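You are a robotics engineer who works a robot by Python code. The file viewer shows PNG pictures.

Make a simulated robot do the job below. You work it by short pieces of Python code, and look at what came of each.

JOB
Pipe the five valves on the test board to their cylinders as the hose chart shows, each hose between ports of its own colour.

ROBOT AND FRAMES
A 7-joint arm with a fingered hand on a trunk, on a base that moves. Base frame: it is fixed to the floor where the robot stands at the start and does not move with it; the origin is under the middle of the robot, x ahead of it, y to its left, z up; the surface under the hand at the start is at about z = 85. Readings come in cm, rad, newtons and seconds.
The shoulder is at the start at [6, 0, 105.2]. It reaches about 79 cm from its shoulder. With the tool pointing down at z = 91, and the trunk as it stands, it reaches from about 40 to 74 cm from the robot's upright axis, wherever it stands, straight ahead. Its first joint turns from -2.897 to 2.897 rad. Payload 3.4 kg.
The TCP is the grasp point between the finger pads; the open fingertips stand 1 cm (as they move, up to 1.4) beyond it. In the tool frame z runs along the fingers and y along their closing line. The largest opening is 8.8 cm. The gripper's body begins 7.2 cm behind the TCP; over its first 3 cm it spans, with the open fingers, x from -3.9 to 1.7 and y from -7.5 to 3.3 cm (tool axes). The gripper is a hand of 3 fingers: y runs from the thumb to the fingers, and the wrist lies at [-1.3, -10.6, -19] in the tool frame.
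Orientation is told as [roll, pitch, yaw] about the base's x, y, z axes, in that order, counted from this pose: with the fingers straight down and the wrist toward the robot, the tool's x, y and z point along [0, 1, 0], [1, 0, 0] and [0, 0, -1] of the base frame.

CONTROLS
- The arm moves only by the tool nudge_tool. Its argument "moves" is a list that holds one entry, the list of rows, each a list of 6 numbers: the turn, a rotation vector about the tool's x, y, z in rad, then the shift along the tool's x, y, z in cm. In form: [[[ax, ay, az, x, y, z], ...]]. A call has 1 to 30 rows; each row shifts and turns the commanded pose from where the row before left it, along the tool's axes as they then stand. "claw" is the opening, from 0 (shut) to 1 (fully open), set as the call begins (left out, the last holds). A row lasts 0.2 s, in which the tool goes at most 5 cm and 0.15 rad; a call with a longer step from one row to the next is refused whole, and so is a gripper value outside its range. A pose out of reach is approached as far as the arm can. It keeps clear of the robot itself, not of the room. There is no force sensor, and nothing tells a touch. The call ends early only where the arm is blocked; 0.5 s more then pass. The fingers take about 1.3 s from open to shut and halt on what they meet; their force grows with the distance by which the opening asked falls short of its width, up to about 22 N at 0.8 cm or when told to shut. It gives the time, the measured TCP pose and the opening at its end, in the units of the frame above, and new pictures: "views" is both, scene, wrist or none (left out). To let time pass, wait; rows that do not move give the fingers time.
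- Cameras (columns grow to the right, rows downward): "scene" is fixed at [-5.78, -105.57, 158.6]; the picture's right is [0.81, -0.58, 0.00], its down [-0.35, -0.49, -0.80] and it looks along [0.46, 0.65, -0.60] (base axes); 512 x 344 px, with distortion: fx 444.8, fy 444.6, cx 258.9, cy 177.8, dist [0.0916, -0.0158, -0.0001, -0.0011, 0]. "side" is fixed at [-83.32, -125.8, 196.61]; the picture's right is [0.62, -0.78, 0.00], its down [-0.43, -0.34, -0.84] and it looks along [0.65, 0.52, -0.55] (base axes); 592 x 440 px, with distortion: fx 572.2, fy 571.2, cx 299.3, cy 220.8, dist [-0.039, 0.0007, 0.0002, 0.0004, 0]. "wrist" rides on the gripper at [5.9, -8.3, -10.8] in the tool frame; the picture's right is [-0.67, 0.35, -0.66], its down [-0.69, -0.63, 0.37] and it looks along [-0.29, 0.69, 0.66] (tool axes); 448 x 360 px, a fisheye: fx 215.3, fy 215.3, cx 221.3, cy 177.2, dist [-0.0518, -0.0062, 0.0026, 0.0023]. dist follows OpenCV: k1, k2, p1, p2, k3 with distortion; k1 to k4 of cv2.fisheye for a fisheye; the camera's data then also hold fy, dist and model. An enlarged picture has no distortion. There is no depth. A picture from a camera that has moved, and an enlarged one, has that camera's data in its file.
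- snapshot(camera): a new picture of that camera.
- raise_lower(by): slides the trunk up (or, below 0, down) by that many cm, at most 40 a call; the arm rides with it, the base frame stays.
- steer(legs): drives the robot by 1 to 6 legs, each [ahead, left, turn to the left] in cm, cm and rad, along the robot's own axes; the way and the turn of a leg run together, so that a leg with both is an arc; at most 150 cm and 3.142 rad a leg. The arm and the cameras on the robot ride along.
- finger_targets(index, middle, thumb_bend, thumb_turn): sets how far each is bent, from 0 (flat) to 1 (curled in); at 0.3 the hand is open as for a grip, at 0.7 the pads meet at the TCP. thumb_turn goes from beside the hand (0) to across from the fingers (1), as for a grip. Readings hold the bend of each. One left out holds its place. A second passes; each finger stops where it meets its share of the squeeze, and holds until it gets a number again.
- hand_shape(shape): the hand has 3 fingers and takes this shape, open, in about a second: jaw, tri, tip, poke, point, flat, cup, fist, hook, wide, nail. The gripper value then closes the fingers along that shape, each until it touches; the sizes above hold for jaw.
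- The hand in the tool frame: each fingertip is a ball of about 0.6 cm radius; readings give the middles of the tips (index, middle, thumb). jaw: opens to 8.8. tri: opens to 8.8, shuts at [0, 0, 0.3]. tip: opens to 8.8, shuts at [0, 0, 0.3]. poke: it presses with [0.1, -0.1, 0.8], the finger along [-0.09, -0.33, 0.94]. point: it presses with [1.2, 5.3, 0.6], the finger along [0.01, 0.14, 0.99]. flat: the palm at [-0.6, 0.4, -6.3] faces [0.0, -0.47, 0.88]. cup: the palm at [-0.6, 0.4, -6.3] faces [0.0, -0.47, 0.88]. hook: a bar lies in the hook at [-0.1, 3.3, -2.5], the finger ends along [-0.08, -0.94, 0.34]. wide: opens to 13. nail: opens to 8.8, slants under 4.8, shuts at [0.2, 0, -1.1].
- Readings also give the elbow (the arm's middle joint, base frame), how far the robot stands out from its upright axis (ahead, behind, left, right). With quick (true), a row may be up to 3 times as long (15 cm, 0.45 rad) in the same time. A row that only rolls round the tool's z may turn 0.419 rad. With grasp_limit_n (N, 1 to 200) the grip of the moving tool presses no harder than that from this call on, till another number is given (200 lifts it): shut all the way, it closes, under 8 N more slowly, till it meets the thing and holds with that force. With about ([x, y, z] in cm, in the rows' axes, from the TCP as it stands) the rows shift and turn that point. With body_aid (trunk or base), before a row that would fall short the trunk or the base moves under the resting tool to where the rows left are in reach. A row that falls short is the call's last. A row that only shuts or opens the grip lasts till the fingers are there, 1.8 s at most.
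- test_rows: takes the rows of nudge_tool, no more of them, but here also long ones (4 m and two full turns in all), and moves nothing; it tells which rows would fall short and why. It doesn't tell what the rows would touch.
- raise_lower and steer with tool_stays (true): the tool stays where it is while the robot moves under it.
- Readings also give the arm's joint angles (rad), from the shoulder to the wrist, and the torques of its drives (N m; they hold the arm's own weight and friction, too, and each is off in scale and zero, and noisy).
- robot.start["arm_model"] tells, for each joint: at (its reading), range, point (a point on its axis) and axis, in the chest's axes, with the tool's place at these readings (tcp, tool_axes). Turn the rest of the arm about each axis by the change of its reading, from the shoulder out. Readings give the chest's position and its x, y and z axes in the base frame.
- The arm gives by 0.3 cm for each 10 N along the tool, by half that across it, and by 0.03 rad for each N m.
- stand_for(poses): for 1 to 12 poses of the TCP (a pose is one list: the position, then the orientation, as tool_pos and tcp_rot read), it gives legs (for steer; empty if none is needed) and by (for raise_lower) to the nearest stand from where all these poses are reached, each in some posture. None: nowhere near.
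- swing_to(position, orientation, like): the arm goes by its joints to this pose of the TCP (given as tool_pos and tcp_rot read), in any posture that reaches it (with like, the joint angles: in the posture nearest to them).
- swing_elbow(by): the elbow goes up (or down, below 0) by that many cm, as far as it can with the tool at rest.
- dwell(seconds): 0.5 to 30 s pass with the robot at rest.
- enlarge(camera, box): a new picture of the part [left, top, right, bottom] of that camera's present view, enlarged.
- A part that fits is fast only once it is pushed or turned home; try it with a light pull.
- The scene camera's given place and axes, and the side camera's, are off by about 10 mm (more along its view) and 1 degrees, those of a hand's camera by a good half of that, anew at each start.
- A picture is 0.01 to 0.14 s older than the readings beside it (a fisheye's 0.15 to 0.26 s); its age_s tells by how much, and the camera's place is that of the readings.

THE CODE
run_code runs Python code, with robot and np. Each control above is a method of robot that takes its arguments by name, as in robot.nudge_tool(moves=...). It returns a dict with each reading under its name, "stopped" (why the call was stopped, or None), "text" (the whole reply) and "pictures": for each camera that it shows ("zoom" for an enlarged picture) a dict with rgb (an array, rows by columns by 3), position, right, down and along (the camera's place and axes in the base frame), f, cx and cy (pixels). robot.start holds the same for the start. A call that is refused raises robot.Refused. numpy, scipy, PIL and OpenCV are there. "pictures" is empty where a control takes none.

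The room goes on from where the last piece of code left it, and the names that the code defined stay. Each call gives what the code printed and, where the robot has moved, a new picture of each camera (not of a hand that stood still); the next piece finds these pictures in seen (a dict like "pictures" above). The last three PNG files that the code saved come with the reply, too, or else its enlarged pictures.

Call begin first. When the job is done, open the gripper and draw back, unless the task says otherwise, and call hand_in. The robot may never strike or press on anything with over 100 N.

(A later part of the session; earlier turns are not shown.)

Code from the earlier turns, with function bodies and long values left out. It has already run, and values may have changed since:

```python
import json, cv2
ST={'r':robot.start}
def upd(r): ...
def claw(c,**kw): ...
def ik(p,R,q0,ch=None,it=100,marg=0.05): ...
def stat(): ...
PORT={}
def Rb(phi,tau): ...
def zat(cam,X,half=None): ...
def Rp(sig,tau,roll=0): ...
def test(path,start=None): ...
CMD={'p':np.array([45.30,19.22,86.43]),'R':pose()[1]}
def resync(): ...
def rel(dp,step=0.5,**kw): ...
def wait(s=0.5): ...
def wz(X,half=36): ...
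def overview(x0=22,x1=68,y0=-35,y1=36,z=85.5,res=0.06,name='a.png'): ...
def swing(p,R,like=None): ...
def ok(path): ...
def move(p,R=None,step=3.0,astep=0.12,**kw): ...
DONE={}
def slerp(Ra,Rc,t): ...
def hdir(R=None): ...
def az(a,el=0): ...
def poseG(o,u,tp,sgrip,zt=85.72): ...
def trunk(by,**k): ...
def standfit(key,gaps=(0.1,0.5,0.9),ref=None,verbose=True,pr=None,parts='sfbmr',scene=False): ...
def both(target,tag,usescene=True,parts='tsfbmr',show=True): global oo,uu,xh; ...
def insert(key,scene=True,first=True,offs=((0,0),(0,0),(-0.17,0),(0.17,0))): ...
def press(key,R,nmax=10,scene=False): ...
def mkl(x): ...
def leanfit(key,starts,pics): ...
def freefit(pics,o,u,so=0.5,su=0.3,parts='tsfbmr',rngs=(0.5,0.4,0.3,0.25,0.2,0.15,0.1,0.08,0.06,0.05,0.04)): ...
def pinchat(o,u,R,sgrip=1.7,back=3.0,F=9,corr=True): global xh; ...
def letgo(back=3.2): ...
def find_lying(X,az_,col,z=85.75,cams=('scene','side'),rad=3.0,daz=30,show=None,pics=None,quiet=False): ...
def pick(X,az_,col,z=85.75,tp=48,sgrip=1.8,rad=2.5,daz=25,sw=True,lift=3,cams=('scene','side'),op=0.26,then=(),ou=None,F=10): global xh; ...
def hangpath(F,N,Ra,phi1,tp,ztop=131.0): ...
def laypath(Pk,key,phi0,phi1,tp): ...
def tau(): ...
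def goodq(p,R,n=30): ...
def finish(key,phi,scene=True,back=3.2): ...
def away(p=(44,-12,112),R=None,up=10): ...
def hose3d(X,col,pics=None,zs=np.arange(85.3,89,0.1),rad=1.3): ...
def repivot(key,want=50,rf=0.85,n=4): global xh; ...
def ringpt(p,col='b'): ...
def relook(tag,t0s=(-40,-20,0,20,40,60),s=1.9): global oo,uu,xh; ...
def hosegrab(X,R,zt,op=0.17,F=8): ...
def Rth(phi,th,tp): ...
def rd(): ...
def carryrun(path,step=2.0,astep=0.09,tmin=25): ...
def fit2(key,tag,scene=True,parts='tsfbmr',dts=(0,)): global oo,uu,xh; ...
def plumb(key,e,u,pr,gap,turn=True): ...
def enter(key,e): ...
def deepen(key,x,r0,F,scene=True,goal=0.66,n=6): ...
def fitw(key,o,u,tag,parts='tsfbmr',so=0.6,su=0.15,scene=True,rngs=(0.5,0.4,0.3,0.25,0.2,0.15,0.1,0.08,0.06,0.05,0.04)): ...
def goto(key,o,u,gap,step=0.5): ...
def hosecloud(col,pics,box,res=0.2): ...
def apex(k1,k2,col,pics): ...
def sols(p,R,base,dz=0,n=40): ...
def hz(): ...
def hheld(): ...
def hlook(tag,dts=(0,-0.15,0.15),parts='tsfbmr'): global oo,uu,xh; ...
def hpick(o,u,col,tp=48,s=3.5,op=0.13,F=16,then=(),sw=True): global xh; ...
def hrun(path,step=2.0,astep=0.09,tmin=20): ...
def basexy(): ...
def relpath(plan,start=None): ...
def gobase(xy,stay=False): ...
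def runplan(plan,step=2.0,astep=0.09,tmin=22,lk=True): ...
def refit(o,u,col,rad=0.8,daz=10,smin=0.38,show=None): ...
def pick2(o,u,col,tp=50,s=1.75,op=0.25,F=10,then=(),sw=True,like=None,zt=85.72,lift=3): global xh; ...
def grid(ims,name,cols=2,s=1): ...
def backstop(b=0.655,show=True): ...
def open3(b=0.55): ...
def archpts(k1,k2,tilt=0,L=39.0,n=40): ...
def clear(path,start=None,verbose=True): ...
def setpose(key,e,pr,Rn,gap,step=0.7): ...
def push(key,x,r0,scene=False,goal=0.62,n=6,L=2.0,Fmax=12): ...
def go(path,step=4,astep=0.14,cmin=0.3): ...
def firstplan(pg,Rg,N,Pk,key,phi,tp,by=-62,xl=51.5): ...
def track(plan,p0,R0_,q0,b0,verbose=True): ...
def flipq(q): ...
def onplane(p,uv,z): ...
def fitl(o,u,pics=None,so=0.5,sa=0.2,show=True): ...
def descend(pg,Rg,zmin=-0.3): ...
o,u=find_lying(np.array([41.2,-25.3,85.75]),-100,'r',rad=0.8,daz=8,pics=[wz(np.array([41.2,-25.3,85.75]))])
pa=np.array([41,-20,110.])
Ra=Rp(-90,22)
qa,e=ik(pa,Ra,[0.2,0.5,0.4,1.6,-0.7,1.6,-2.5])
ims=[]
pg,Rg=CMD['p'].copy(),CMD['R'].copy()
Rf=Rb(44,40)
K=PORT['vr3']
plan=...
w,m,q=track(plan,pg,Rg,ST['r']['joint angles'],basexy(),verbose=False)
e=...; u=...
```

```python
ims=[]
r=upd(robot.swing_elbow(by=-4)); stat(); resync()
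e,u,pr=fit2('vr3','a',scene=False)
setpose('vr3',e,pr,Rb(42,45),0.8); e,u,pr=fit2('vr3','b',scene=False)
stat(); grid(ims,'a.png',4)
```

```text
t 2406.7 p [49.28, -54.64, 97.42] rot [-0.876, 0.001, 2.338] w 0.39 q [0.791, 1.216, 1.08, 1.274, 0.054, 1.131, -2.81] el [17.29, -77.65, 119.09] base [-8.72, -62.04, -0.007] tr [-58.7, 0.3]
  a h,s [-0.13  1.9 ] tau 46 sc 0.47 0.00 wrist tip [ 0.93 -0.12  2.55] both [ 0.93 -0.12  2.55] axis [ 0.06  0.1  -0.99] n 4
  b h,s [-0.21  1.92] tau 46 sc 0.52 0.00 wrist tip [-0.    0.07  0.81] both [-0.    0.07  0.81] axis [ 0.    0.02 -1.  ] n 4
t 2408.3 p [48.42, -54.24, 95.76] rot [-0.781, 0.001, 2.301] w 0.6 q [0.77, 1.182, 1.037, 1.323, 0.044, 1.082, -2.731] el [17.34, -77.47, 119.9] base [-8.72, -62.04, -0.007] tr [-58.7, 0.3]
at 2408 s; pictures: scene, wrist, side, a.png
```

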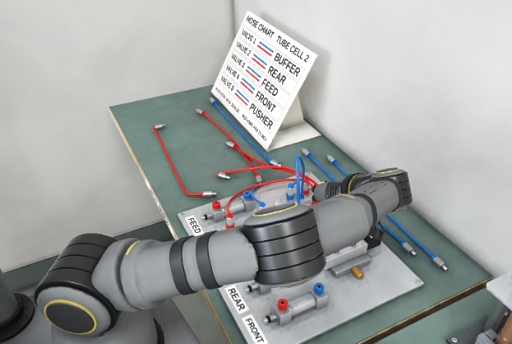

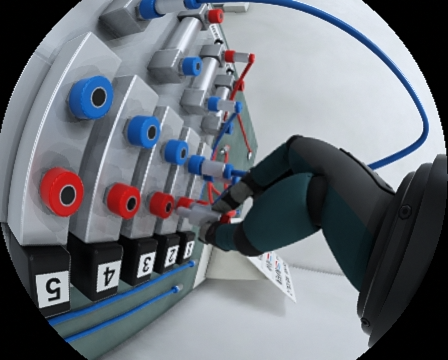

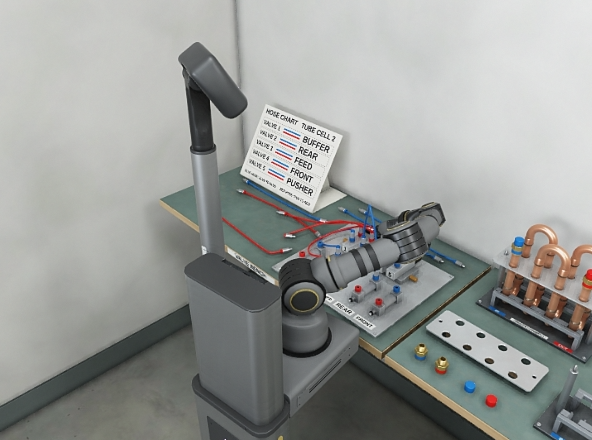

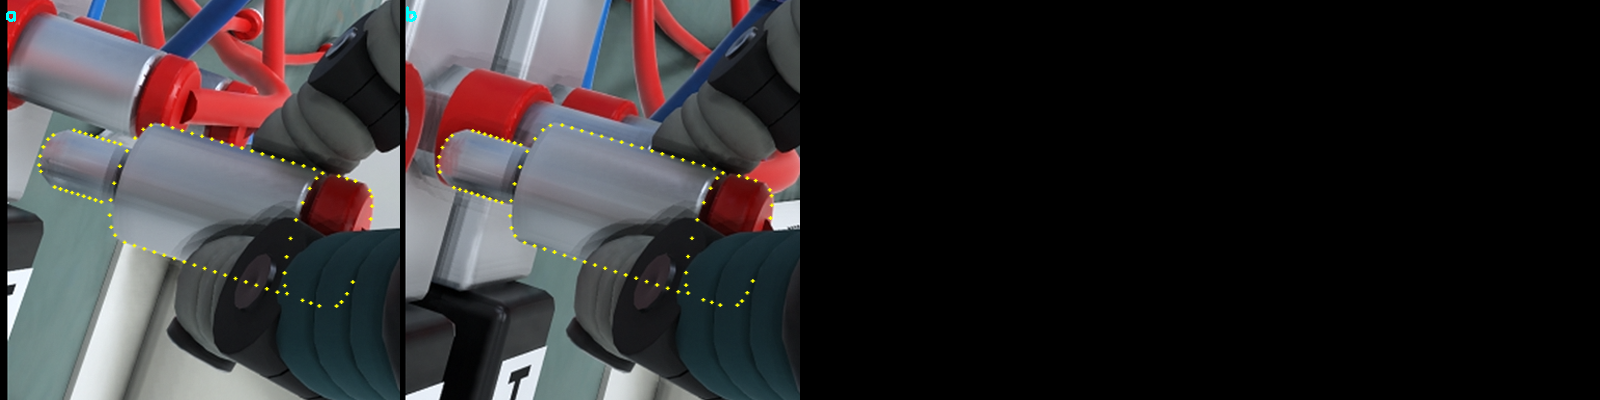

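```python
ims=[]
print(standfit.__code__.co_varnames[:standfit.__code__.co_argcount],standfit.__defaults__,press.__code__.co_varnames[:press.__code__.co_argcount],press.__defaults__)
r0,F,z=enter('vr3',e)
x,im=standfit('vr3',[1.2+z+0.05],scene=False); ims.append(im)
if x[0]<1.05 and standfit.s>0.3:
    x,F=push('vr3',x,r0)
grid([i['rgb'] if isinstance(i,dict) else i for i in ims],'a.png',4)
```

```text
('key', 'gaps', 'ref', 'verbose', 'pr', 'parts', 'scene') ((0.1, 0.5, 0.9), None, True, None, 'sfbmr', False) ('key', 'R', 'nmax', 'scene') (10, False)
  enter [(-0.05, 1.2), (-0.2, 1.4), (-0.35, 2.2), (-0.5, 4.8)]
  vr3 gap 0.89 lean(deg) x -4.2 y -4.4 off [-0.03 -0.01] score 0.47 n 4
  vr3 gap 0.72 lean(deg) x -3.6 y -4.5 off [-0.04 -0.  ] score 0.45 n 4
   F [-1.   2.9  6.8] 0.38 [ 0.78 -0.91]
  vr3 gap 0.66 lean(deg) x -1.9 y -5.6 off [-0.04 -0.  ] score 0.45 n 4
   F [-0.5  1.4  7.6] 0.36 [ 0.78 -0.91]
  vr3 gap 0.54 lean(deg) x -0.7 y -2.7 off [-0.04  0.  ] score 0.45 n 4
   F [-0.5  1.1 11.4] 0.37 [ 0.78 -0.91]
at 2417 s; pictures: scene, wrist, side, a.png
```

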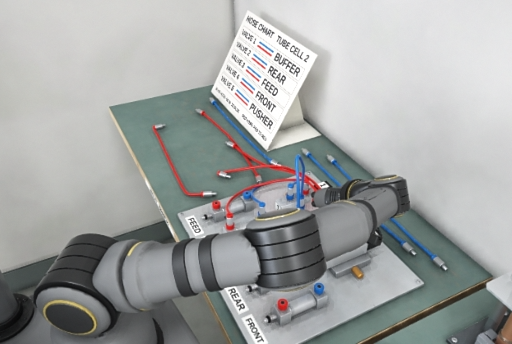

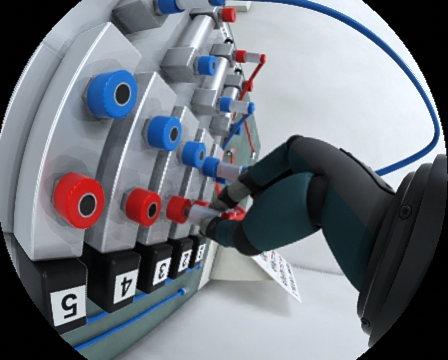

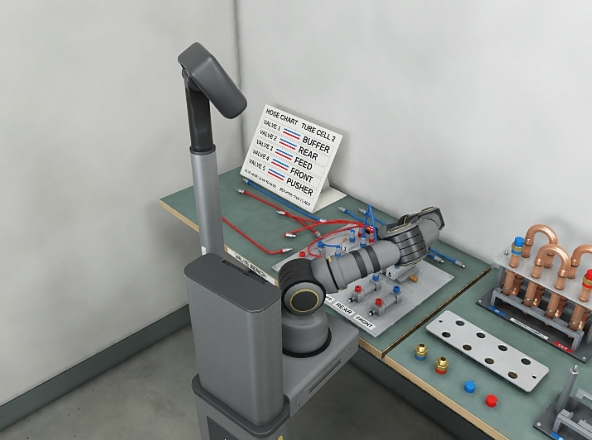

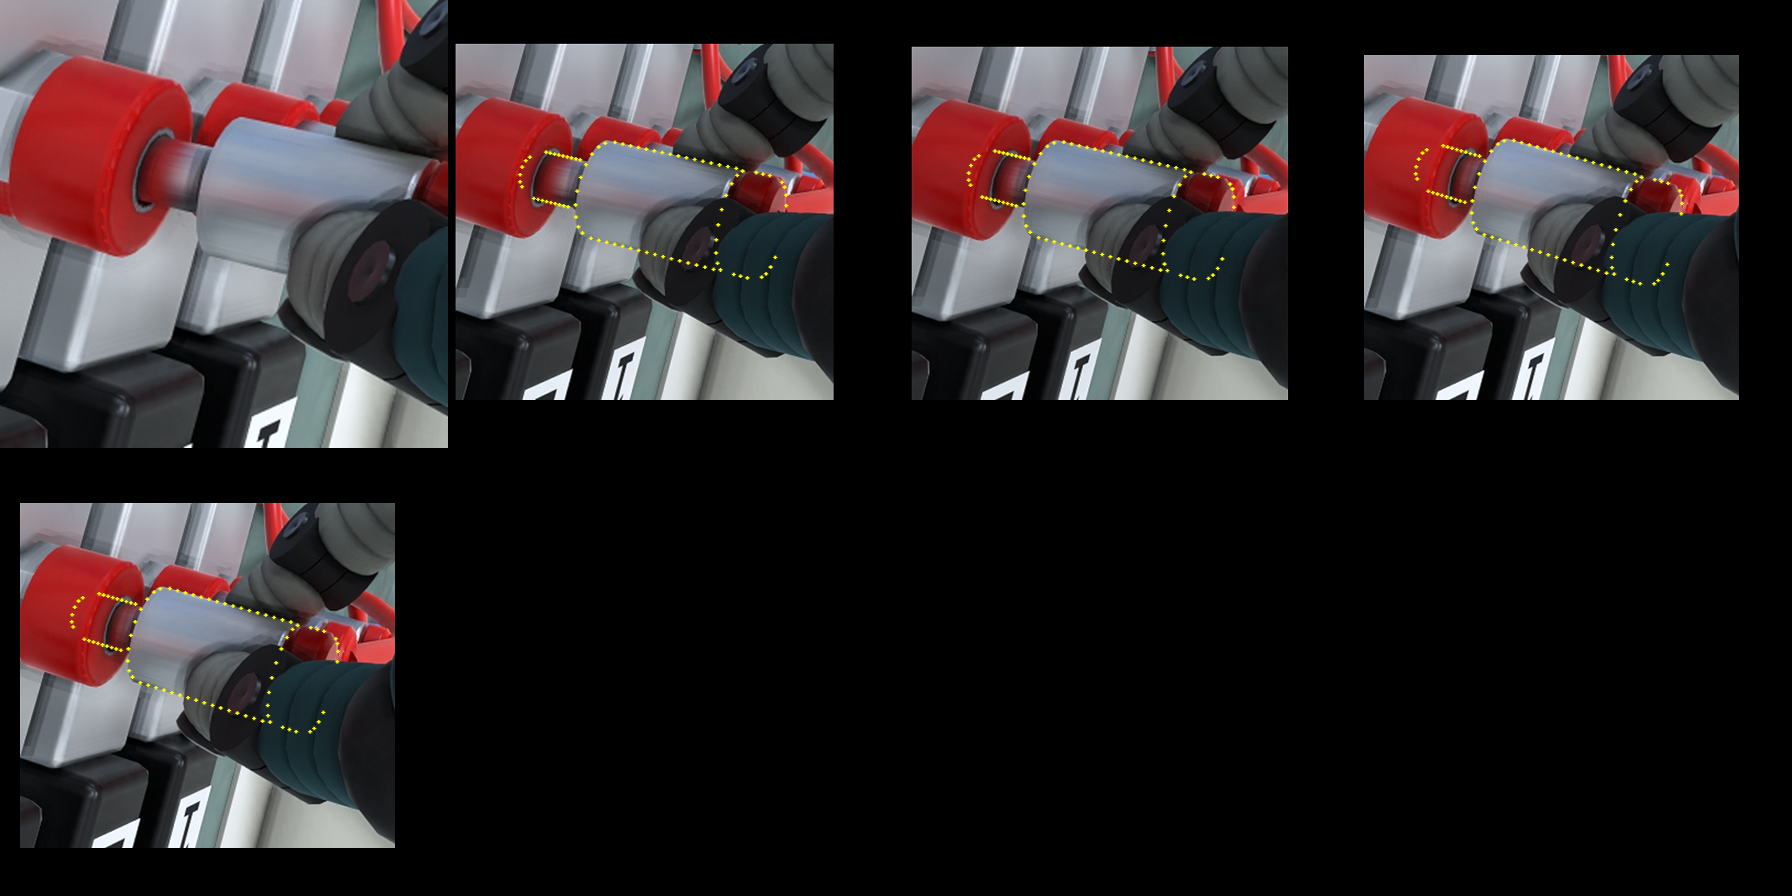

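```python
ims=[]
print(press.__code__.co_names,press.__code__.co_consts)
rel([0,0,0.15]); claw(0.23); h=hdir(); move(CMD['p']-3.2*h+[0,0,0.2],step=0.8); move(CMD['p']-0.6*h+[0,0,3.2],step=1.2); wait(); 
x,im=standfit('vr3',[0.55],scene=False); ims.append(im)
Rq=Rb(44,50)
print(clear([(PORT['vr3']+[0,0,5.5],Rq),(PORT['vr3']+[0,0,3.2],Rq)]), test([(PORT['vr3']+[0,0,5.5],Rq),(PORT['vr3']+[0,0,3.2],Rq)]))
stat(); grid([i['rgb'] if isinstance(i,dict) else i for i in ims],'a.png',4)
```

```text
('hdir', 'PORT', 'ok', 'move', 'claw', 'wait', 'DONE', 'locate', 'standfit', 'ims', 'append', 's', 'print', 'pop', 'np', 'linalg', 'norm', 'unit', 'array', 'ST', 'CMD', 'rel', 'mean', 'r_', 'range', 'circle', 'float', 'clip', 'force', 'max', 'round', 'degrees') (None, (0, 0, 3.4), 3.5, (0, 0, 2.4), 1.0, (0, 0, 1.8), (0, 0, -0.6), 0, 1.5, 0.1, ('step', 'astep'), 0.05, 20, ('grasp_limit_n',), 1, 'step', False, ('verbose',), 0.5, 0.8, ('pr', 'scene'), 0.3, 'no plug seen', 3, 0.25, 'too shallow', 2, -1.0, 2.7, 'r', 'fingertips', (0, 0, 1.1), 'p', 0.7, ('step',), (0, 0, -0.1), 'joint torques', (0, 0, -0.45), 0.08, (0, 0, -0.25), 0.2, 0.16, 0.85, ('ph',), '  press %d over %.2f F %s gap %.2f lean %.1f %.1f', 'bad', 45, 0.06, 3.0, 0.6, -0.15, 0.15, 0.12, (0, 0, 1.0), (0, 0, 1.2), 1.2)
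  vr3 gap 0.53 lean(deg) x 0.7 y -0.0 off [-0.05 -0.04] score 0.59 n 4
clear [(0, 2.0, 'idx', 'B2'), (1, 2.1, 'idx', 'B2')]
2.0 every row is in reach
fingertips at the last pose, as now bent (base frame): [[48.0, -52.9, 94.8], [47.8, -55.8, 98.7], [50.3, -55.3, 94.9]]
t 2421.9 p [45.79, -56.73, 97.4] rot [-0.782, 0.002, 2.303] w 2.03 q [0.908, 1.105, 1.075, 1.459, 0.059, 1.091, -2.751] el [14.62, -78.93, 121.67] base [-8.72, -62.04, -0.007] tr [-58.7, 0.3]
at 2422 s; pictures: scene, wrist, side, a.png
```

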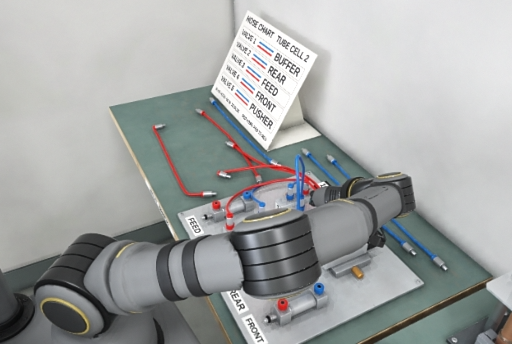

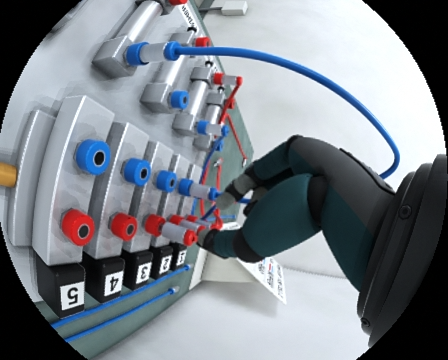

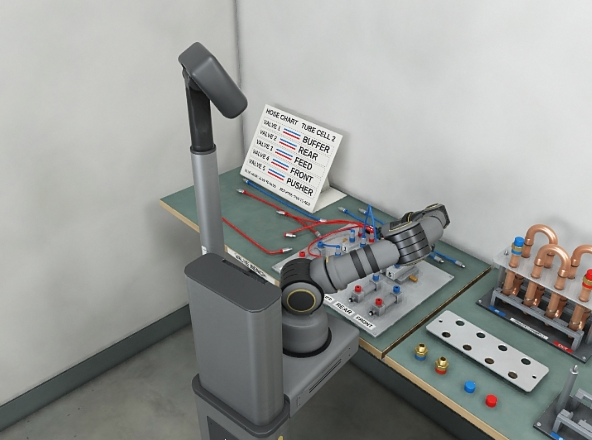

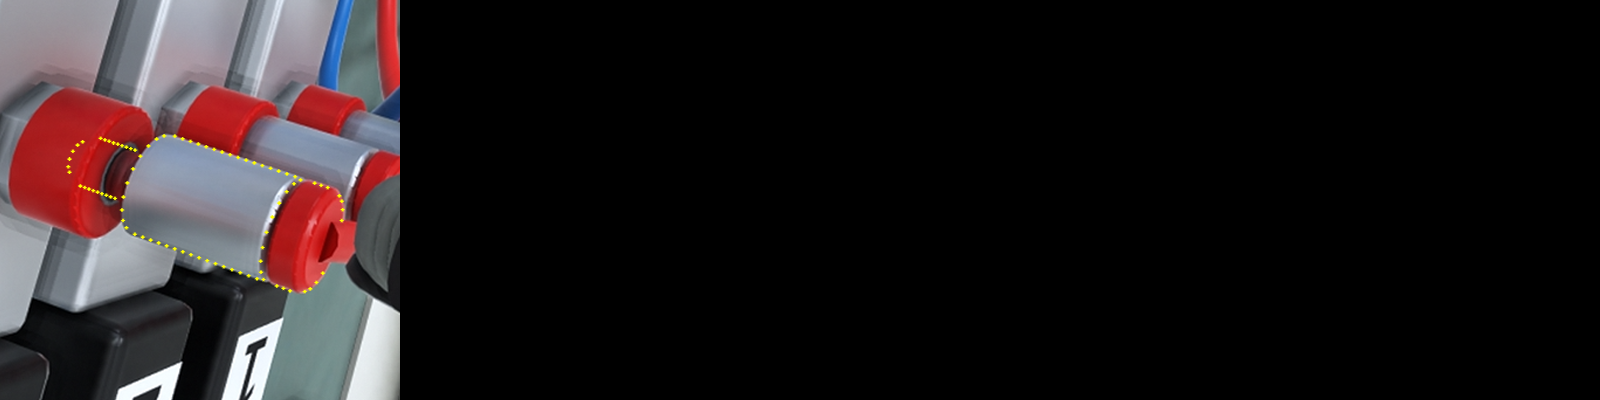

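```python
ims=[]
print(press('vr3',Rq)); print(DONE)
stat(); grid([i['rgb'] if isinstance(i,dict) else i for i in ims][-4:],'a.png',4)
```

```text
vr3 gap 0.53 lean(deg) x 0.3 y -0.2 off [-0.02 -0.04] score 0.68 n 4
  press 0 over 0.59 F [ 0.  1. 13.] gap 0.47 lean -1.6 0.4 [0.11, 0.83, 0.4]
  press 1 over 0.60 F [ 0.  1. 13.] gap 0.23 lean 0.5 -0.2 [0.08, 0.8, 0.4]
  press 2 over 0.64 F [ 1.  3. 15.] gap 0.02 lean 0.6 -0.2 [0.14, 0.74, 0.3]
  press 3 over 0.82 F [ 2.  2. 22.] gap -0.01 lean -0.1 -1.4 [0.1, 0.69, 0.32]
  vr3 gap -0.02 lean(deg) x -0.3 y 0.0 off [-0.   -0.03] score 0.61 n 4
[-0.02 -0.01  0.   -0.   -0.03]
{'vb1': 1, 'cb2': 1, 'vr1': 1, 'cr2': 1, 'vb2': 1, 'cb4': 1, 'vr2': 1, 'vr3': 1}
t 2438.4 p [49.13, -55.01, 96.95] rot [-0.697, -0.001, 2.334] w 0.37 q [0.679, 1.175, 1.002, 1.162, 0.012, 1.23, -2.649] el [18.52, -75.44, 119.85] base [-8.72, -62.04, -0.007] tr [-58.7, 0.3]
at 2438 s; pictures: scene, wrist, side, a.png
```

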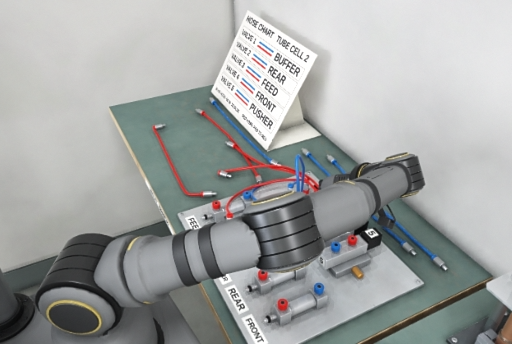

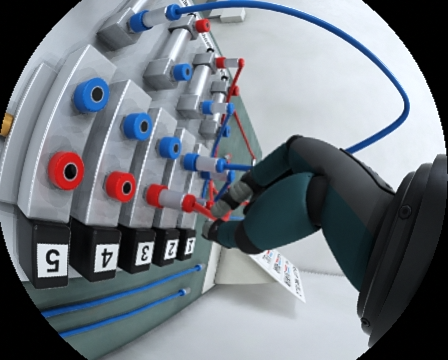

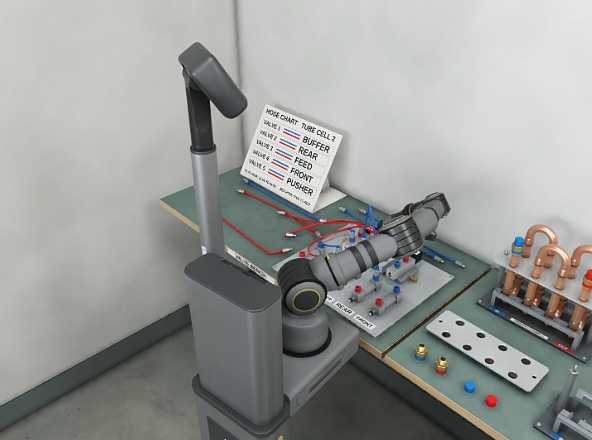

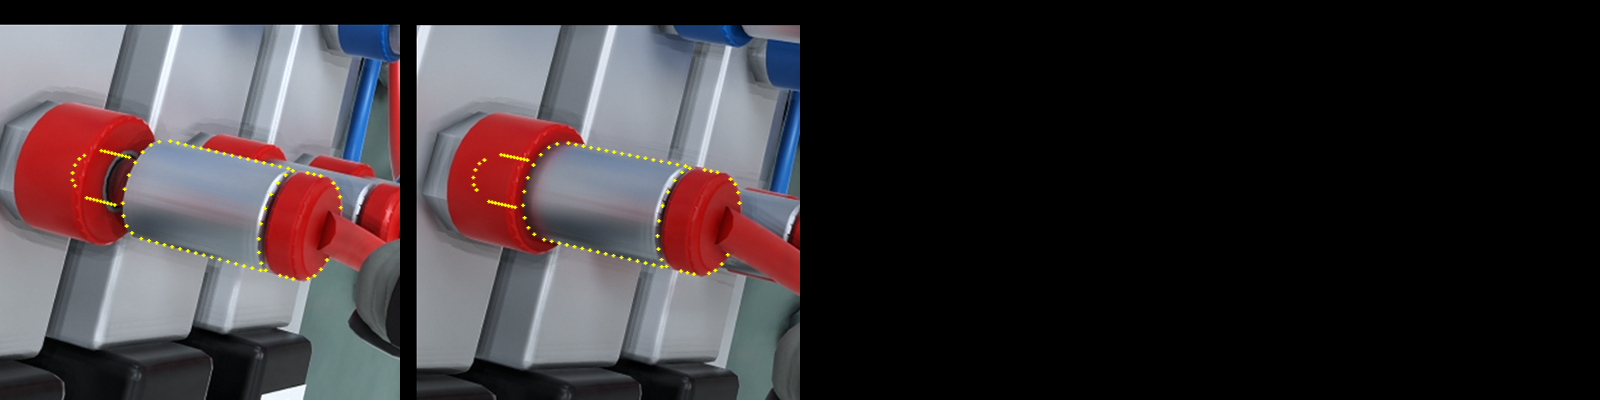

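```python
ims=[]
def retreat(by=-12):
    p=CMD['p']
    plan=[(p+[0,-0.5,1.5],CMD['R']),(np.array([54.5,p[1],102]),Rb(40,44)),(np.array([54.5,p[1]+3,112]),Rb(30,44)),(None,(-5,-48)),(np.array([50,-32,118]),Rb(10,48)),(None,(-3,by)),(np.array([44,-6,116]),Rb(-40,55))]
    return go(plan)
print(retreat())
overview(26,74,-42,24,res=0.055,name='a.png'); stat()
```

```text
base [-4.53, -48.27, -0.012] None
base [-3.06, -11.62, -0.008] None
True
t 2455.9 p [44.14, -5.95, 115.95] rot [-0.616, 0.004, 0.875] w 0.33 q [2.321, 0.326, 2.583, 2.117, -0.358, 0.461, -0.639] el [0.33, -17.07, 136.9] base [-3.05, -11.63, -0.008] tr [-58.8, 0.2]
at 2456 s; pictures: scene, wrist, side, a.png
```

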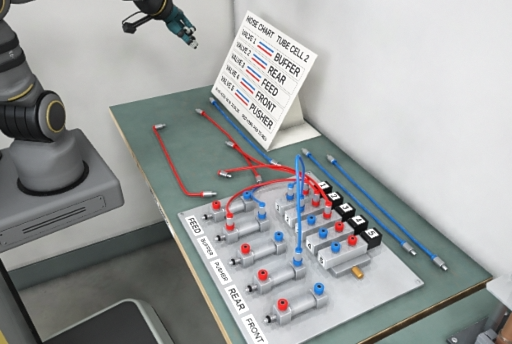

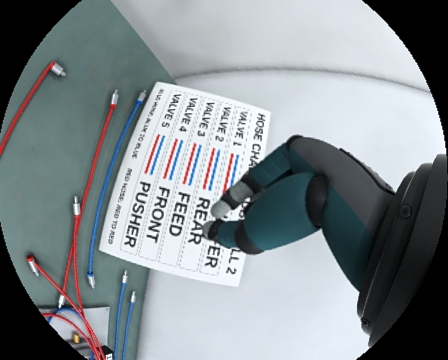

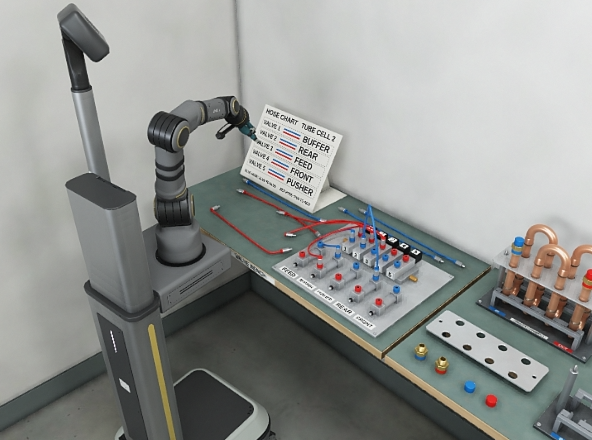

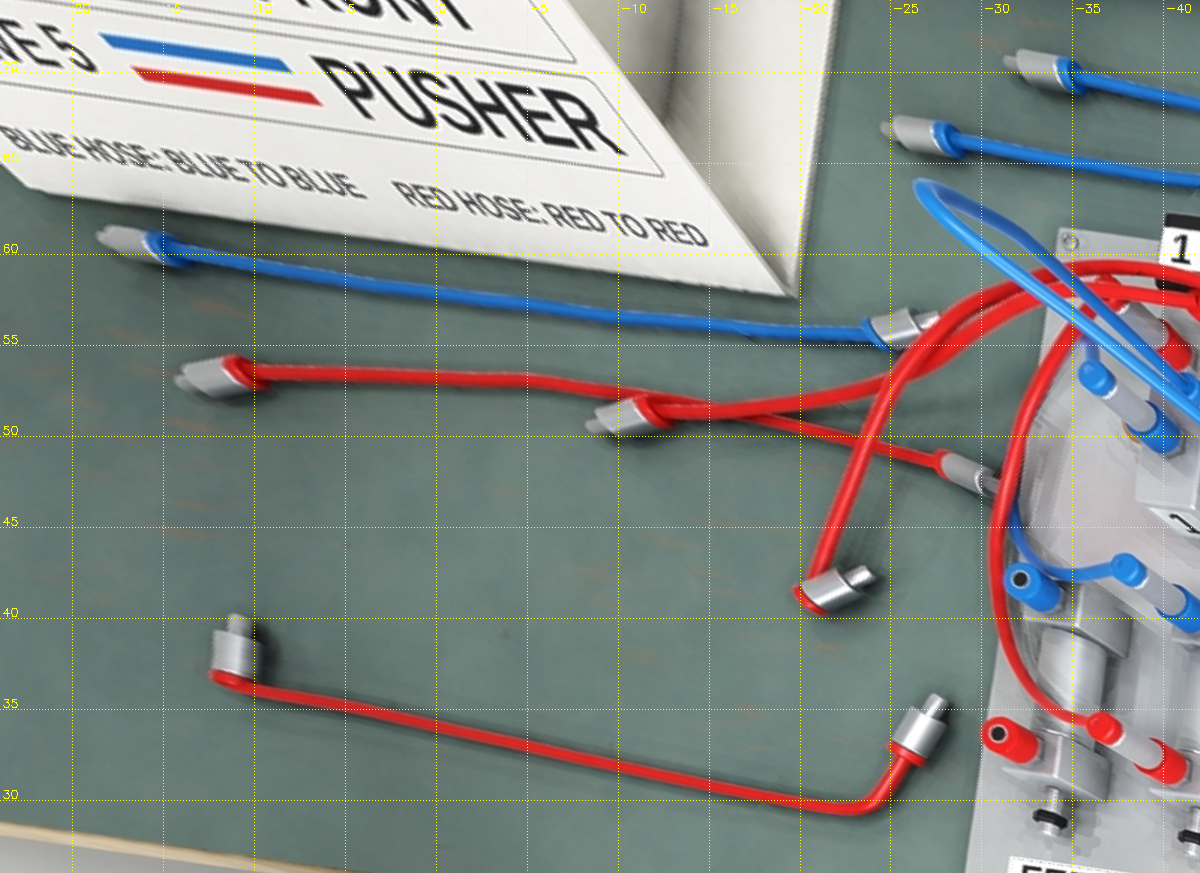

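```python
ims=[]
X=np.array([38,10.8,85.75])
o,u=find_lying(X,0,'r',rad=1.5,daz=25,pics=[zat('scene',X),zat('side',X),wz(X)],show=ims)
tp=48; pg,Rg=poseG(o,u,tp,1.35)
R80=poseG(o,az(75),tp,1.35)[1]; p80=np.array([37.5,10,90.])
plan=[(pg+[0,0,3],Rg),(p80,R80)]+firstplan(p80,R80,(31,-25),(46,-21),'vr4',44,tp,by=-66)
for i,s in enumerate(plan): print(i,np.round(s[1] if s[0] is None else s[0],1))
for b in [(-3,0),(-8,0),(-10,10)]:
    S=sols(pg,Rg,b); print(b,[(round(a[0],2),round(a[1]),np.round(a[2],1).tolist()) for a in S[:3]])
print(clear(plan,start=(pg,Rg)))
grid(ims,'a.png',3)
```

```text
plug [38.76 10.51 85.75] az -5.5 scores 2.9 0.22
0 [37.2 10.6 88.9]
1 [37.5 10.  90. ]
2 [37.2  8.6 95.5]
3 [ 36.1   2.4 106. ]
4 [ 34.1  -8.2 118. ]
5 [ 27.8 -20.9 125.5]
6 [ 26. -25. 131.]
7 [ -4. -29.]
8 [ 45.7 -16.  131.5]
9 [ -5. -41.]
10 [ 45.7 -16.5 128.5]
11 [ 46.3 -26.  125. ]
12 [ -7 -52]
13 [ 46.9 -36.  121.3]
14 [ -8.3 -66. ]
15 [ 48.5 -46.  113. ]
16 [ 50.1 -59.4 101.8]
17 [ 48.6 -59.1  97.3]
(-3, 0) [(np.float64(0.41), 125, [-0.2, 0.9, 0.6, 2.2, -1.6, 1.5, -2.2]), (np.float64(0.41), 124, [-0.2, 1.0, 0.6, 2.2, 1.5, -1.5, 0.9]), (np.float64(0.41), 127, [-0.6, 0.8, 0.3, 2.2, 1.7, -1.2, 0.9])]
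(-8, 0) [(np.float64(0.56), 124, [-0.2, 1.0, 0.6, 2.0, -1.7, 1.4, -2.4]), (np.float64(0.56), 124, [-0.2, 1.0, 0.5, 2.0, 1.5, -1.4, 0.8]), (np.float64(0.56), 126, [-0.5, 0.9, 0.2, 2.0, 1.7, -1.2, 0.8])]
(-10, 10) [(np.float64(0.4), 126, [0.1, 0.9, 0.5, 2.2, -1.9, 1.3, -2.4]), (np.float64(0.4), 123, [0.3, 1.0, 0.7, 2.2, 1.1, -1.5, 0.7]), (np.float64(0.4), 126, [0.0, 0.9, 0.5, 2.2, 1.3, -1.3, 0.8])]
clear [(0, 55.8, 'idx', 'B2'), (1, 47.4, 'wrist', 'B2'), (2, 47.8, 'wrist', 'B2'), (3, 51.1, 'tips', 'B2'), (4, 43.5, 'tips', 'B2'), (5, 37.1, 'tips', 'B2'), (6, 37.1, 'tips', 'B2'), (8, 37.4, 'tips', 'B2'), (10, 34.2, 'cam', 'B2'), (11, 23.3, 'cam', 'B2'), (13, 13.6, 'cam', 'B2'), (15, 7.6, 'cam', 'B2'), (16, 0.9, 'idx', 'B2'), (17, 5.2, 'knk', 'B2')]
0.9
at 2456 s; pictures: a.png
```

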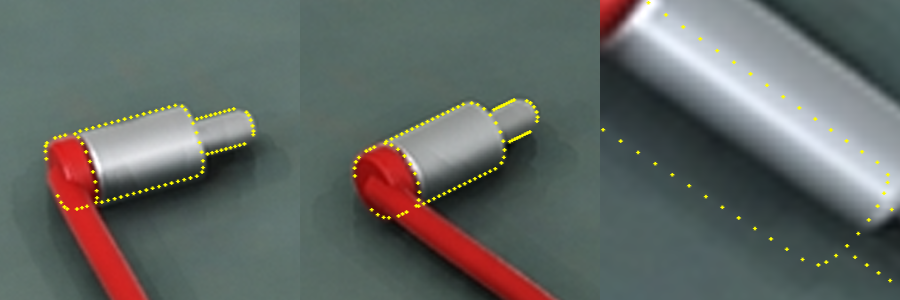

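```python
plan[15]=(np.array([52,-46,113.]),plan[15][1]); plan[16]=(PORT['vr4']+[3,-0.5,10],plan[16][1])
b0=(-8,0); S=sols(pg,Rg,b0); qs=[S[0][2],flipq(S[0][2])]
for q_ in qs:
    print(q_.round(2)); track(plan,pg,Rg,q_,b0)
print(clear(plan,start=(pg,Rg),verbose=False))
```

```text
[-0.17  0.98  0.59  2.01 -1.68  1.45 -2.39]
0 e 0.000 [-0.13  0.88  0.63  2.06 -1.64  1.45 -2.44]
1 e 0.648 [ 1.19  1.11  1.03  2.44 -2.84  0.54 -2.98]
2 e 0.509 [-1.56  0.6  -1.29  2.25 -2.67 -0.22 -2.92]
3 e 0.384 [-1.9   0.83 -1.72  2.23 -2.84 -0.46 -2.98]
4 e 1.185 [-2.71  0.5  -2.55  2.14 -2.84 -0.76 -2.98]
5 e 1.519 [-2.84  0.88 -2.55  2.55 -2.84 -0.73 -2.98]
6 e 1.668 [-2.84  0.96 -2.55  2.5  -2.84 -0.89 -2.98]
7 e 1.599 [-2.84  0.82 -2.55  1.97 -2.84 -1.15 -2.98]
8 e 1.623 [-2.54 -0.15 -2.27  1.15 -2.83 -1.1  -2.98]
9 e 1.663 [-2.84 -0.5  -2.38  0.56 -2.84 -1.38 -2.98]
10 e 1.936 [-2.84 -0.72 -2.25  0.37 -2.84 -1.56 -2.98]
11 e 2.644 [-2.84 -1.38 -2.55  0.05 -2.84 -1.99 -2.98]
12 e 2.808 [-2.84 -1.45 -2.55  0.05 -2.84 -1.99 -2.98]
13 e 2.848 [-2.84 -1.34 -2.55  0.05 -2.84 -1.99 -2.98]
14 e 2.986 [-2.84 -1.45 -2.52  0.05 -2.84 -1.99 -2.98]
15 e 2.977 [-2.75 -1.28 -2.04  0.3  -2.84 -1.79 -2.98]
16 e 2.836 [-2.75 -1.36 -2.26  0.3  -2.84 -1.82 -2.98]
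17 e 2.873 [-2.75 -1.36 -2.26  0.4  -2.84 -1.82 -2.98]
[-0.17  0.98  0.59  2.01  1.46 -1.45  0.75]
0 e 0.000 [-0.13  0.88  0.63  2.06  1.51 -1.45  0.7 ]
1 e 0.000 [ 0.45  0.6   0.37  2.41 -0.63 -0.75  0.99]
2 e 0.000 [-1.62  0.76 -1.39  2.25  0.98  0.32 -0.21]
3 e 0.000 [-1.87  1.02 -1.76  2.24  0.57  0.49 -0.41]
4 e 0.019 [-2.22  0.64 -2.55  2.27  0.66  0.53 -1.38]
5 e 0.016 [-1.3   0.57 -2.55  1.98  1.21  1.38 -2.31]
6 e 0.000 [-1.21  0.38 -2.54  1.69  1.11  1.47 -2.23]
7 e 0.505 [-2.23  1.15 -2.55  2.08  0.8   1.35 -1.46]
8 e 0.371 [-1.69  0.35 -1.92  1.42  1.02  1.24 -1.82]
9 e 0.000 [-1.51  0.52 -1.62  1.21  1.08  1.18 -1.56]
10 e 0.000 [-1.3   0.43 -1.39  1.26  1.2   1.31 -1.98]
11 e 0.000 [-1.08  0.34 -1.32  1.45  1.26  1.47 -2.43]
12 e 0.000 [-1.09  0.52 -1.21  1.24  1.37  1.35 -2.24]
13 e 0.000 [-0.75  0.55 -1.1   1.31  1.47  1.67 -2.7 ]
14 e 0.000 [-0.88  0.69 -1.03  1.08  1.55  1.46 -2.45]
15 e 0.000 [-0.44  0.96 -0.89  0.85  1.67  1.73 -2.73]
16 e 0.112 [-0.36  1.28 -1.27  1.05  2.01  1.99 -2.98]
17 e 0.275 [-0.51  1.5  -1.49  1.29  2.28  1.99 -2.98]
2.7
at 2456 s; pictures: none, as the robot has not moved
```

```python
for b0 in [(-20,10),(-26,10),(-26,20),(-20,25),(-28,0)]:
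    q_,e=ik(pg-np.r_[np.array(b0)-basexy(),0],Rg,[0,1.1,0,1.2,-1.2,1.2,2.6],marg=0.02); print(b0,round(e,3),q_.round(2))
b0=(-24,20)
q_,e=ik(pg-np.r_[np.array(b0)-basexy(),0],Rg,[0,1.1,0,1.2,-1.2,1.2,2.6],marg=0.02)
pl=plan[:2]+[(None,(-20,0))]+plan[2:4]+[(None,(-12,-15))]+plan[4:]
track(pl,pg,Rg,q_,b0)
```

```text
(-20, 10) 0.016 [ 0.7   1.89  1.37  1.76 -2.84  1.85  2.98]
(-26, 10) 0.0 [-0.9   1.34 -0.86  1.46 -0.41  0.45  2.98]
(-26, 20) 0.0 [ 0.78  1.67  1.25  1.56 -2.67  1.49  2.98]
(-20, 25) 0.0 [ 1.08  1.66  1.21  1.86 -2.76  1.51  2.98]
(-28, 0) 0.0 [-0.85  1.38 -0.7   1.09 -0.46  0.79  2.98]
0 e 0.000 [ 0.87  1.65  1.31  1.71 -2.67  1.58  2.94]
1 e 0.000 [ 1.02  1.2   0.8   1.43 -2.51 -0.39  2.34]
2 e 0.000 [ 1.03  1.43  1.19  1.91 -2.55  0.33  2.22]
3 e 0.000 [ 0.4   0.76  0.89  1.72 -1.51  0.84  1.43]
4 e 0.000 [ 0.38  0.53  0.9   1.75 -1.53  1.09  0.86]
5 e 0.000 [-0.    0.6   0.97  1.71 -1.46  1.46  1.06]
6 e 0.000 [ 0.45 -0.32  0.79  2.04 -0.55  0.63  0.03]
7 e 0.000 [-0.1  -0.63 -0.17  2.11 -0.07  0.72 -1.02]
8 e 0.000 [-0.14 -0.62 -0.29  1.9  -0.04  0.91 -1.14]
9 e 0.000 [-0.02 -0.89  0.19  2.04 -0.04  1.07 -0.75]
10 e 0.000 [-0.43 -0.06 -0.26  1.42  0.49  1.02 -1.57]
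11 e 0.000 [-0.58  0.13 -0.12  1.21  0.26  0.94 -1.22]
12 e 0.000 [-0.42  0.17 -0.1   1.26  0.66  1.07 -1.79]
13 e 0.000 [-0.2   0.14 -0.18  1.45  0.93  1.26 -2.32]
14 e 0.000 [-0.37  0.29 -0.1   1.24  0.84  1.09 -2.1 ]
15 e 0.000 [-0.1   0.35 -0.12  1.31  1.03  1.4  -2.61]
16 e 0.000 [-0.35  0.51 -0.05  1.08  0.96  1.18 -2.36]
17 e 0.000 [-0.1   0.82 -0.04  0.85  1.02  1.48 -2.67]
18 e 0.029 [ 0.26  0.92  0.15  1.05  0.85  1.46 -2.98]
19 e 0.019 [ 0.58  0.98  0.64  1.27  0.48  1.22 -2.98]
at 2456 s; pictures: none, as the robot has not moved
```

```python
ims=[]
def shift(o,u,col,o2,sig2,tp=6,s=0.9,op=0.24,via=(),like=None,sw=True,lift=0.8,F=8,hs_=12):
    "move a lying plug with an upright pinch"
    pg,Rg=poseG(o,u,tp,s); pd,Rd=poseG(np.r_[o2[:2],85.75],az(sig2),tp,s); claw(op)
    if sw: swing(pg+[0,0,hs_],Rg,like=goodq(pg+[0,0,8],Rg) if like is None else like)
    move(pg+[0,0,8],Rg); wait()
    o,u,sc=refit(o,u,col,rad=0.8,daz=12,show=ims)
    if sc<0.38: o,u,sc=fitl(o,u)
    if sc<0.36: print('no clear view'); return None
    pg,Rg=poseG(o,u,tp,s); vs=[(poseG(np.r_[v[:2],85.75],az(v[2]),tp,s)[0]+[0,0,v[3] if len(v)>3 else lift],poseG(np.r_[v[:2],85.75],az(v[2]),tp,s)[1]) for v in via]
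    path=vs+[(pd+[0,0,lift],Rd)]
    if not ok([(pg,Rg),(pg+[0,0,lift],Rg)]+path+[(pd,Rd),(pd+[0,0,8],Rd)]): return None
    descend(pg,Rg,-0.05); claw(0.0,grasp_limit_n=F); wait(); ims.append(hz()['rgb']); print('  w',ST['r']['width'])
    rel([0,0,lift],step=0.4)
    for p_,R_ in path: move(p_,R_,step=1.2,astep=0.09)
    move(pd+[0,0,0.12],Rd,step=0.3); ims.append(hz()['rgb']); claw(0.27); rel([0,0,8],step=2); wait()
    o,u,sc=refit(np.r_[o2[:2],85.75],az(sig2),col,rad=1.0,daz=16,show=ims); return o,u
def show(n=8,cols=4): grid([cv2.resize(i['rgb'] if isinstance(i,dict) else i,(400,400)) if (i['rgb'] if isinstance(i,dict) else i).shape[1]<=500 else cv2.resize(i,(800,400))[:, :800] for i in ims[-n:]],'a.png',cols)
gobase((-14,2))
pg,Rg=poseG(o,u,6,0.9); pd,Rd=poseG(np.array([38,13.3,85.75]),az(80),6,0.9)
qa=goodq(pg+[0,0,8],Rg); print(qa); track([(pg,Rg),(pd,Rd)],pg+[0,0,8],Rg,qa,basexy())
```

```text
base [-14.04, 2.11, -0.007] None
[-0.45  0.76 -0.03  1.42 -0.61  1.28  2.39]
0 e 0.000 [-0.45  0.94 -0.04  1.4  -0.63  1.16  2.49]
1 e 0.000 [-0.32  0.64 -0.07  2.   -2.28  0.19  2.72]
at 2457 s; pictures: scene, wrist, side
```

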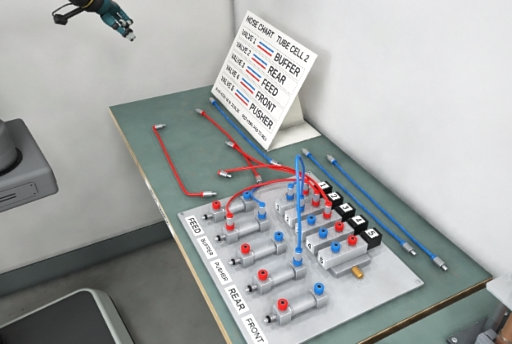

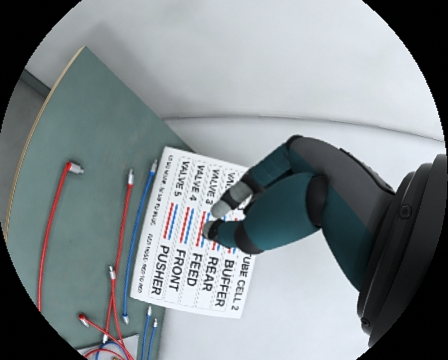

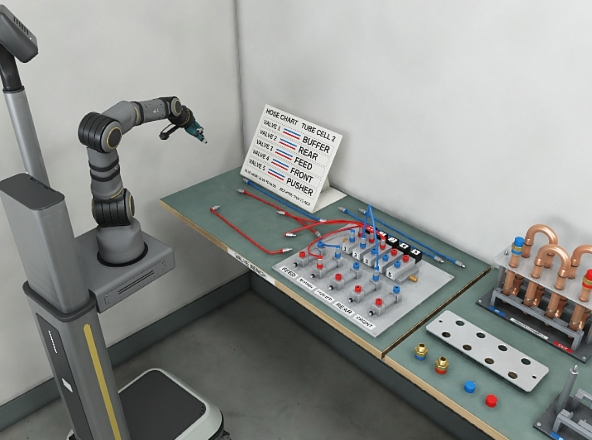

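```python
ims=[]
gobase((-8,6))
res=shift(o,u,'r',(38.5,13.4),82,tp=174); print(res); stat(); show()
```

```text
base [-8.39, 5.8, -0.015] None
  refit [38.59 10.51] az -5.3 sc 0.63
  touch [(0.06, 1.2), (-0.02, 2.9)] tips [85.73 85.76]
  w 0.86
  refit [38.45 13.23] az 77.2 sc 0.67
(array([38.45, 13.23, 85.75]), array([0.22, 0.97, 0.  ]))
t 2480.6 p [38.35, 12.56, 94.2] rot [-0.103, -0.001, 3.001] w 2.52 q [0.175, 0.93, 0.449, 1.196, -0.068, 1.669, -2.812] el [20.32, 3.49, 124.32] base [-8.4, 5.8, -0.015] tr [-58.8, 0.2]
at 2481 s; pictures: scene, wrist, side, a.png
```

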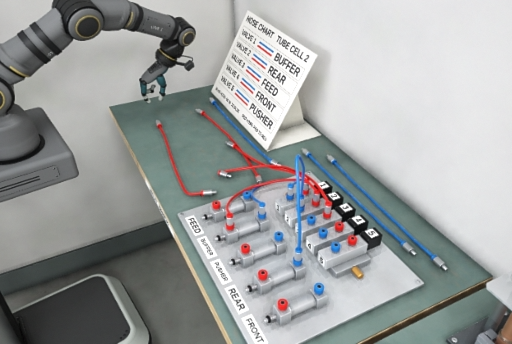

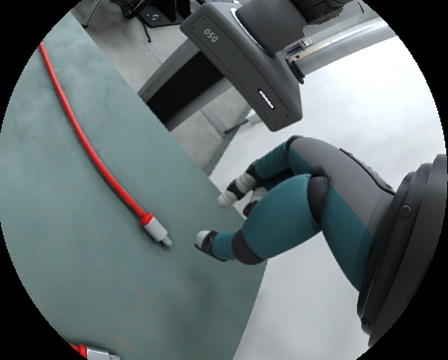

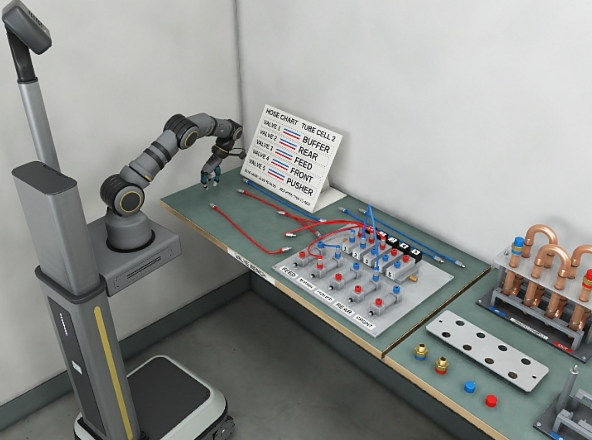

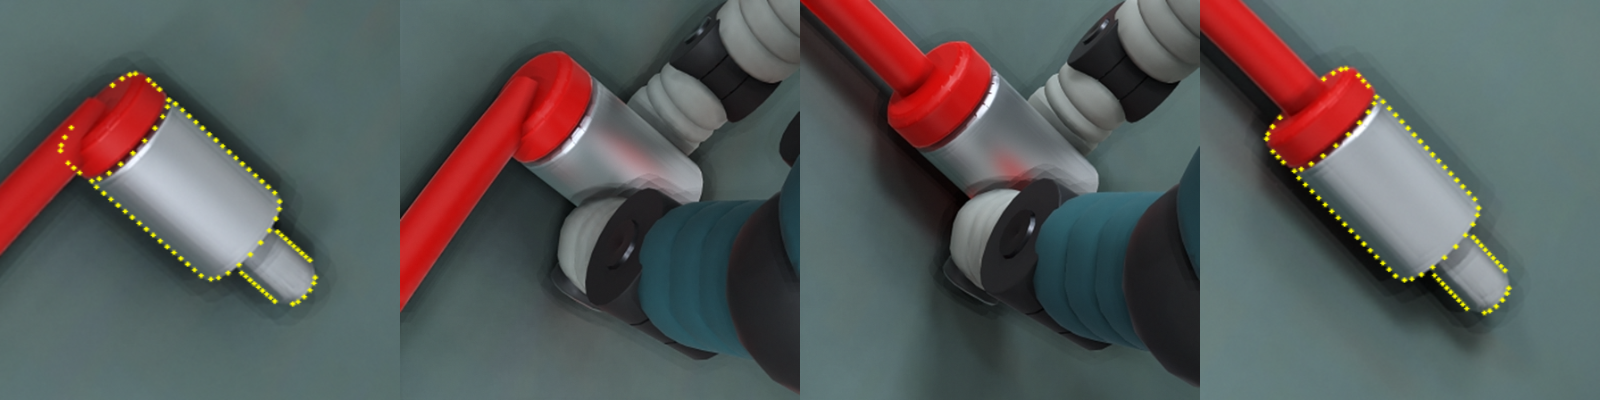

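```python
ims=[]
o,u=res; tp=48; pg,Rg=poseG(o,u,tp,1.5)
def mkplan(pg,Rg,N,Pk,key,phi,tp,by):
    pl=firstplan(pg,Rg,N,Pk,key,phi,tp,by=by); K=PORT[key]
    pl[-3]=(np.array([53,pl[-3][0][1],pl[-3][0][2]]),pl[-3][1]); pl[-2]=(K+[max(3,52-K[0]),-0.5,10],pl[-2][1]); return pl
plan=mkplan(pg,Rg,(31,-25),(46,-21),'vr4',42,tp,-66)
for b0 in [(-8,-10),(-10,-18),(-5,-22)]:
    q_,e=ik(pg-np.r_[np.array(b0)-basexy(),0],Rg,[-0.3,0.8,0.3,1.9,-1.2,0.8,1.2],marg=0.02); print(b0,round(e,3),q_.round(2))
    track(plan,pg,Rg,q_,b0)
```

```text
(-8, -10) 0.064 [ 1.12  2.04  1.2   2.26 -2.84  0.87  2.  ]
0 e 0.000 [ 0.5   1.53  1.65  2.04 -2.14  1.79  1.61]
1 e 0.000 [ 0.47  1.14  1.67  2.01 -1.94  1.99  1.06]
2 e 0.000 [ 1.08  1.25  2.28  2.23 -1.83  1.83  0.4 ]
3 e 0.092 [ 1.89  1.29  2.55  2.15 -1.2   1.39 -0.37]
4 e 0.087 [ 2.31  1.03  2.55  1.9  -0.76  1.2  -0.76]
5 e 0.564 [ 1.34  1.04  2.55  2.08 -1.24  1.87  0.17]
6 e 0.384 [ 0.82  1.04  2.27  1.43 -1.23  1.38 -0.68]
7 e 0.000 [ 0.43  0.88  2.02  1.21 -1.29  1.3  -0.56]
8 e 0.000 [ 0.47  1.09  2.13  1.27 -1.18  1.31 -0.92]
9 e 0.000 [ 0.73  1.34  2.27  1.45 -1.11  1.37 -1.23]
10 e 0.000 [ 0.42  1.23  2.12  1.25 -1.19  1.25 -1.16]
11 e 0.000 [ 0.65  1.46  2.24  1.36 -1.07  1.39 -1.54]
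12 e 0.000 [ 0.28  1.35  2.1   1.13 -1.17  1.24 -1.46]
13 e 0.000 [ 0.32  1.51  2.13  0.82 -1.08  1.48 -1.99]
14 e 0.000 [ 0.68  1.79  2.1   1.06 -1.11  1.54 -2.2 ]
15 e 0.000 [ 0.83  1.94  2.03  1.33 -1.16  1.47 -2.15]
(-10, -18) 0.093 [ 0.51  1.48  1.09  2.05 -2.84  0.86  2.8 ]
0 e 0.000 [ 0.08  0.96  1.17  1.72 -1.64  1.33  1.76]
1 e 0.000 [ 0.02  0.75  1.16  1.68 -1.57  1.65  1.11]
2 e 0.000 [ 1.15  0.62  2.11  2.05 -1.47  1.38  0.58]
3 e 0.093 [ 1.57  1.19  2.55  2.16 -1.36  1.52 -0.07]
4 e 0.220 [ 1.95  1.03  2.55  1.97 -1.03  1.35 -0.36]
5 e 0.482 [ 1.25  1.06  2.55  2.07 -1.29  1.94  0.19]
6 e 0.378 [ 0.81  1.04  2.28  1.43 -1.23  1.38 -0.68]
7 e 0.000 [ 0.43  0.88  2.02  1.21 -1.3   1.3  -0.56]
8 e 0.000 [ 0.47  1.09  2.13  1.27 -1.19  1.31 -0.92]
9 e 0.000 [ 0.73  1.34  2.27  1.45 -1.11  1.37 -1.23]
10 e 0.000 [ 0.42  1.23  2.12  1.25 -1.19  1.26 -1.16]
11 e 0.000 [ 0.65  1.47  2.24  1.36 -1.08  1.4  -1.54]
12 e 0.000 [ 0.28  1.35  2.1   1.13 -1.17  1.24 -1.46]
13 e 0.000 [ 0.32  1.51  2.13  0.82 -1.08  1.48 -1.99]
14 e 0.000 [ 0.67  1.79  2.1   1.06 -1.11  1.54 -2.2 ]
15 e 0.000 [ 0.83  1.94  2.03  1.33 -1.16  1.47 -2.15]
(-5, -22) 0.061 [ 0.31  1.39  1.04  2.12 -2.84  1.03  2.98]
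0 e 0.000 [-0.05  0.97  1.19  1.74 -1.61  1.43  1.88]
1 e 0.000 [-0.12  0.77  1.19  1.67 -1.53  1.78  1.21]
2 e 0.000 [ 0.95  0.67  2.16  2.09 -1.47  1.59  0.72]
3 e 0.311 [ 1.33  1.24  2.55  2.26 -1.37  1.82  0.15]
4 e 0.521 [ 1.89  1.12  2.55  2.1  -1.01  1.54 -0.17]
5 e 0.553 [ 1.22  1.07  2.55  2.07 -1.31  1.96  0.19]
6 e 0.376 [ 0.81  1.04  2.28  1.43 -1.24  1.38 -0.68]
7 e 0.000 [ 0.43  0.88  2.02  1.21 -1.3   1.3  -0.56]
8 e 0.000 [ 0.47  1.09  2.13  1.27 -1.19  1.31 -0.92]
9 e 0.000 [ 0.73  1.34  2.27  1.45 -1.11  1.37 -1.23]
10 e 0.000 [ 0.42  1.23  2.12  1.25 -1.19  1.26 -1.16]
11 e 0.000 [ 0.65  1.47  2.24  1.36 -1.08  1.4  -1.54]
12 e 0.000 [ 0.28  1.35  2.1   1.13 -1.17  1.24 -1.46]
13 e 0.000 [ 0.32  1.51  2.14  0.82 -1.08  1.48 -1.99]
14 e 0.000 [ 0.67  1.79  2.1   1.06 -1.11  1.54 -2.2 ]
15 e 0.000 [ 0.83  1.94  2.03  1.33 -1.16  1.47 -2.15]
at 2481 s; pictures: none, as the robot has not moved
```

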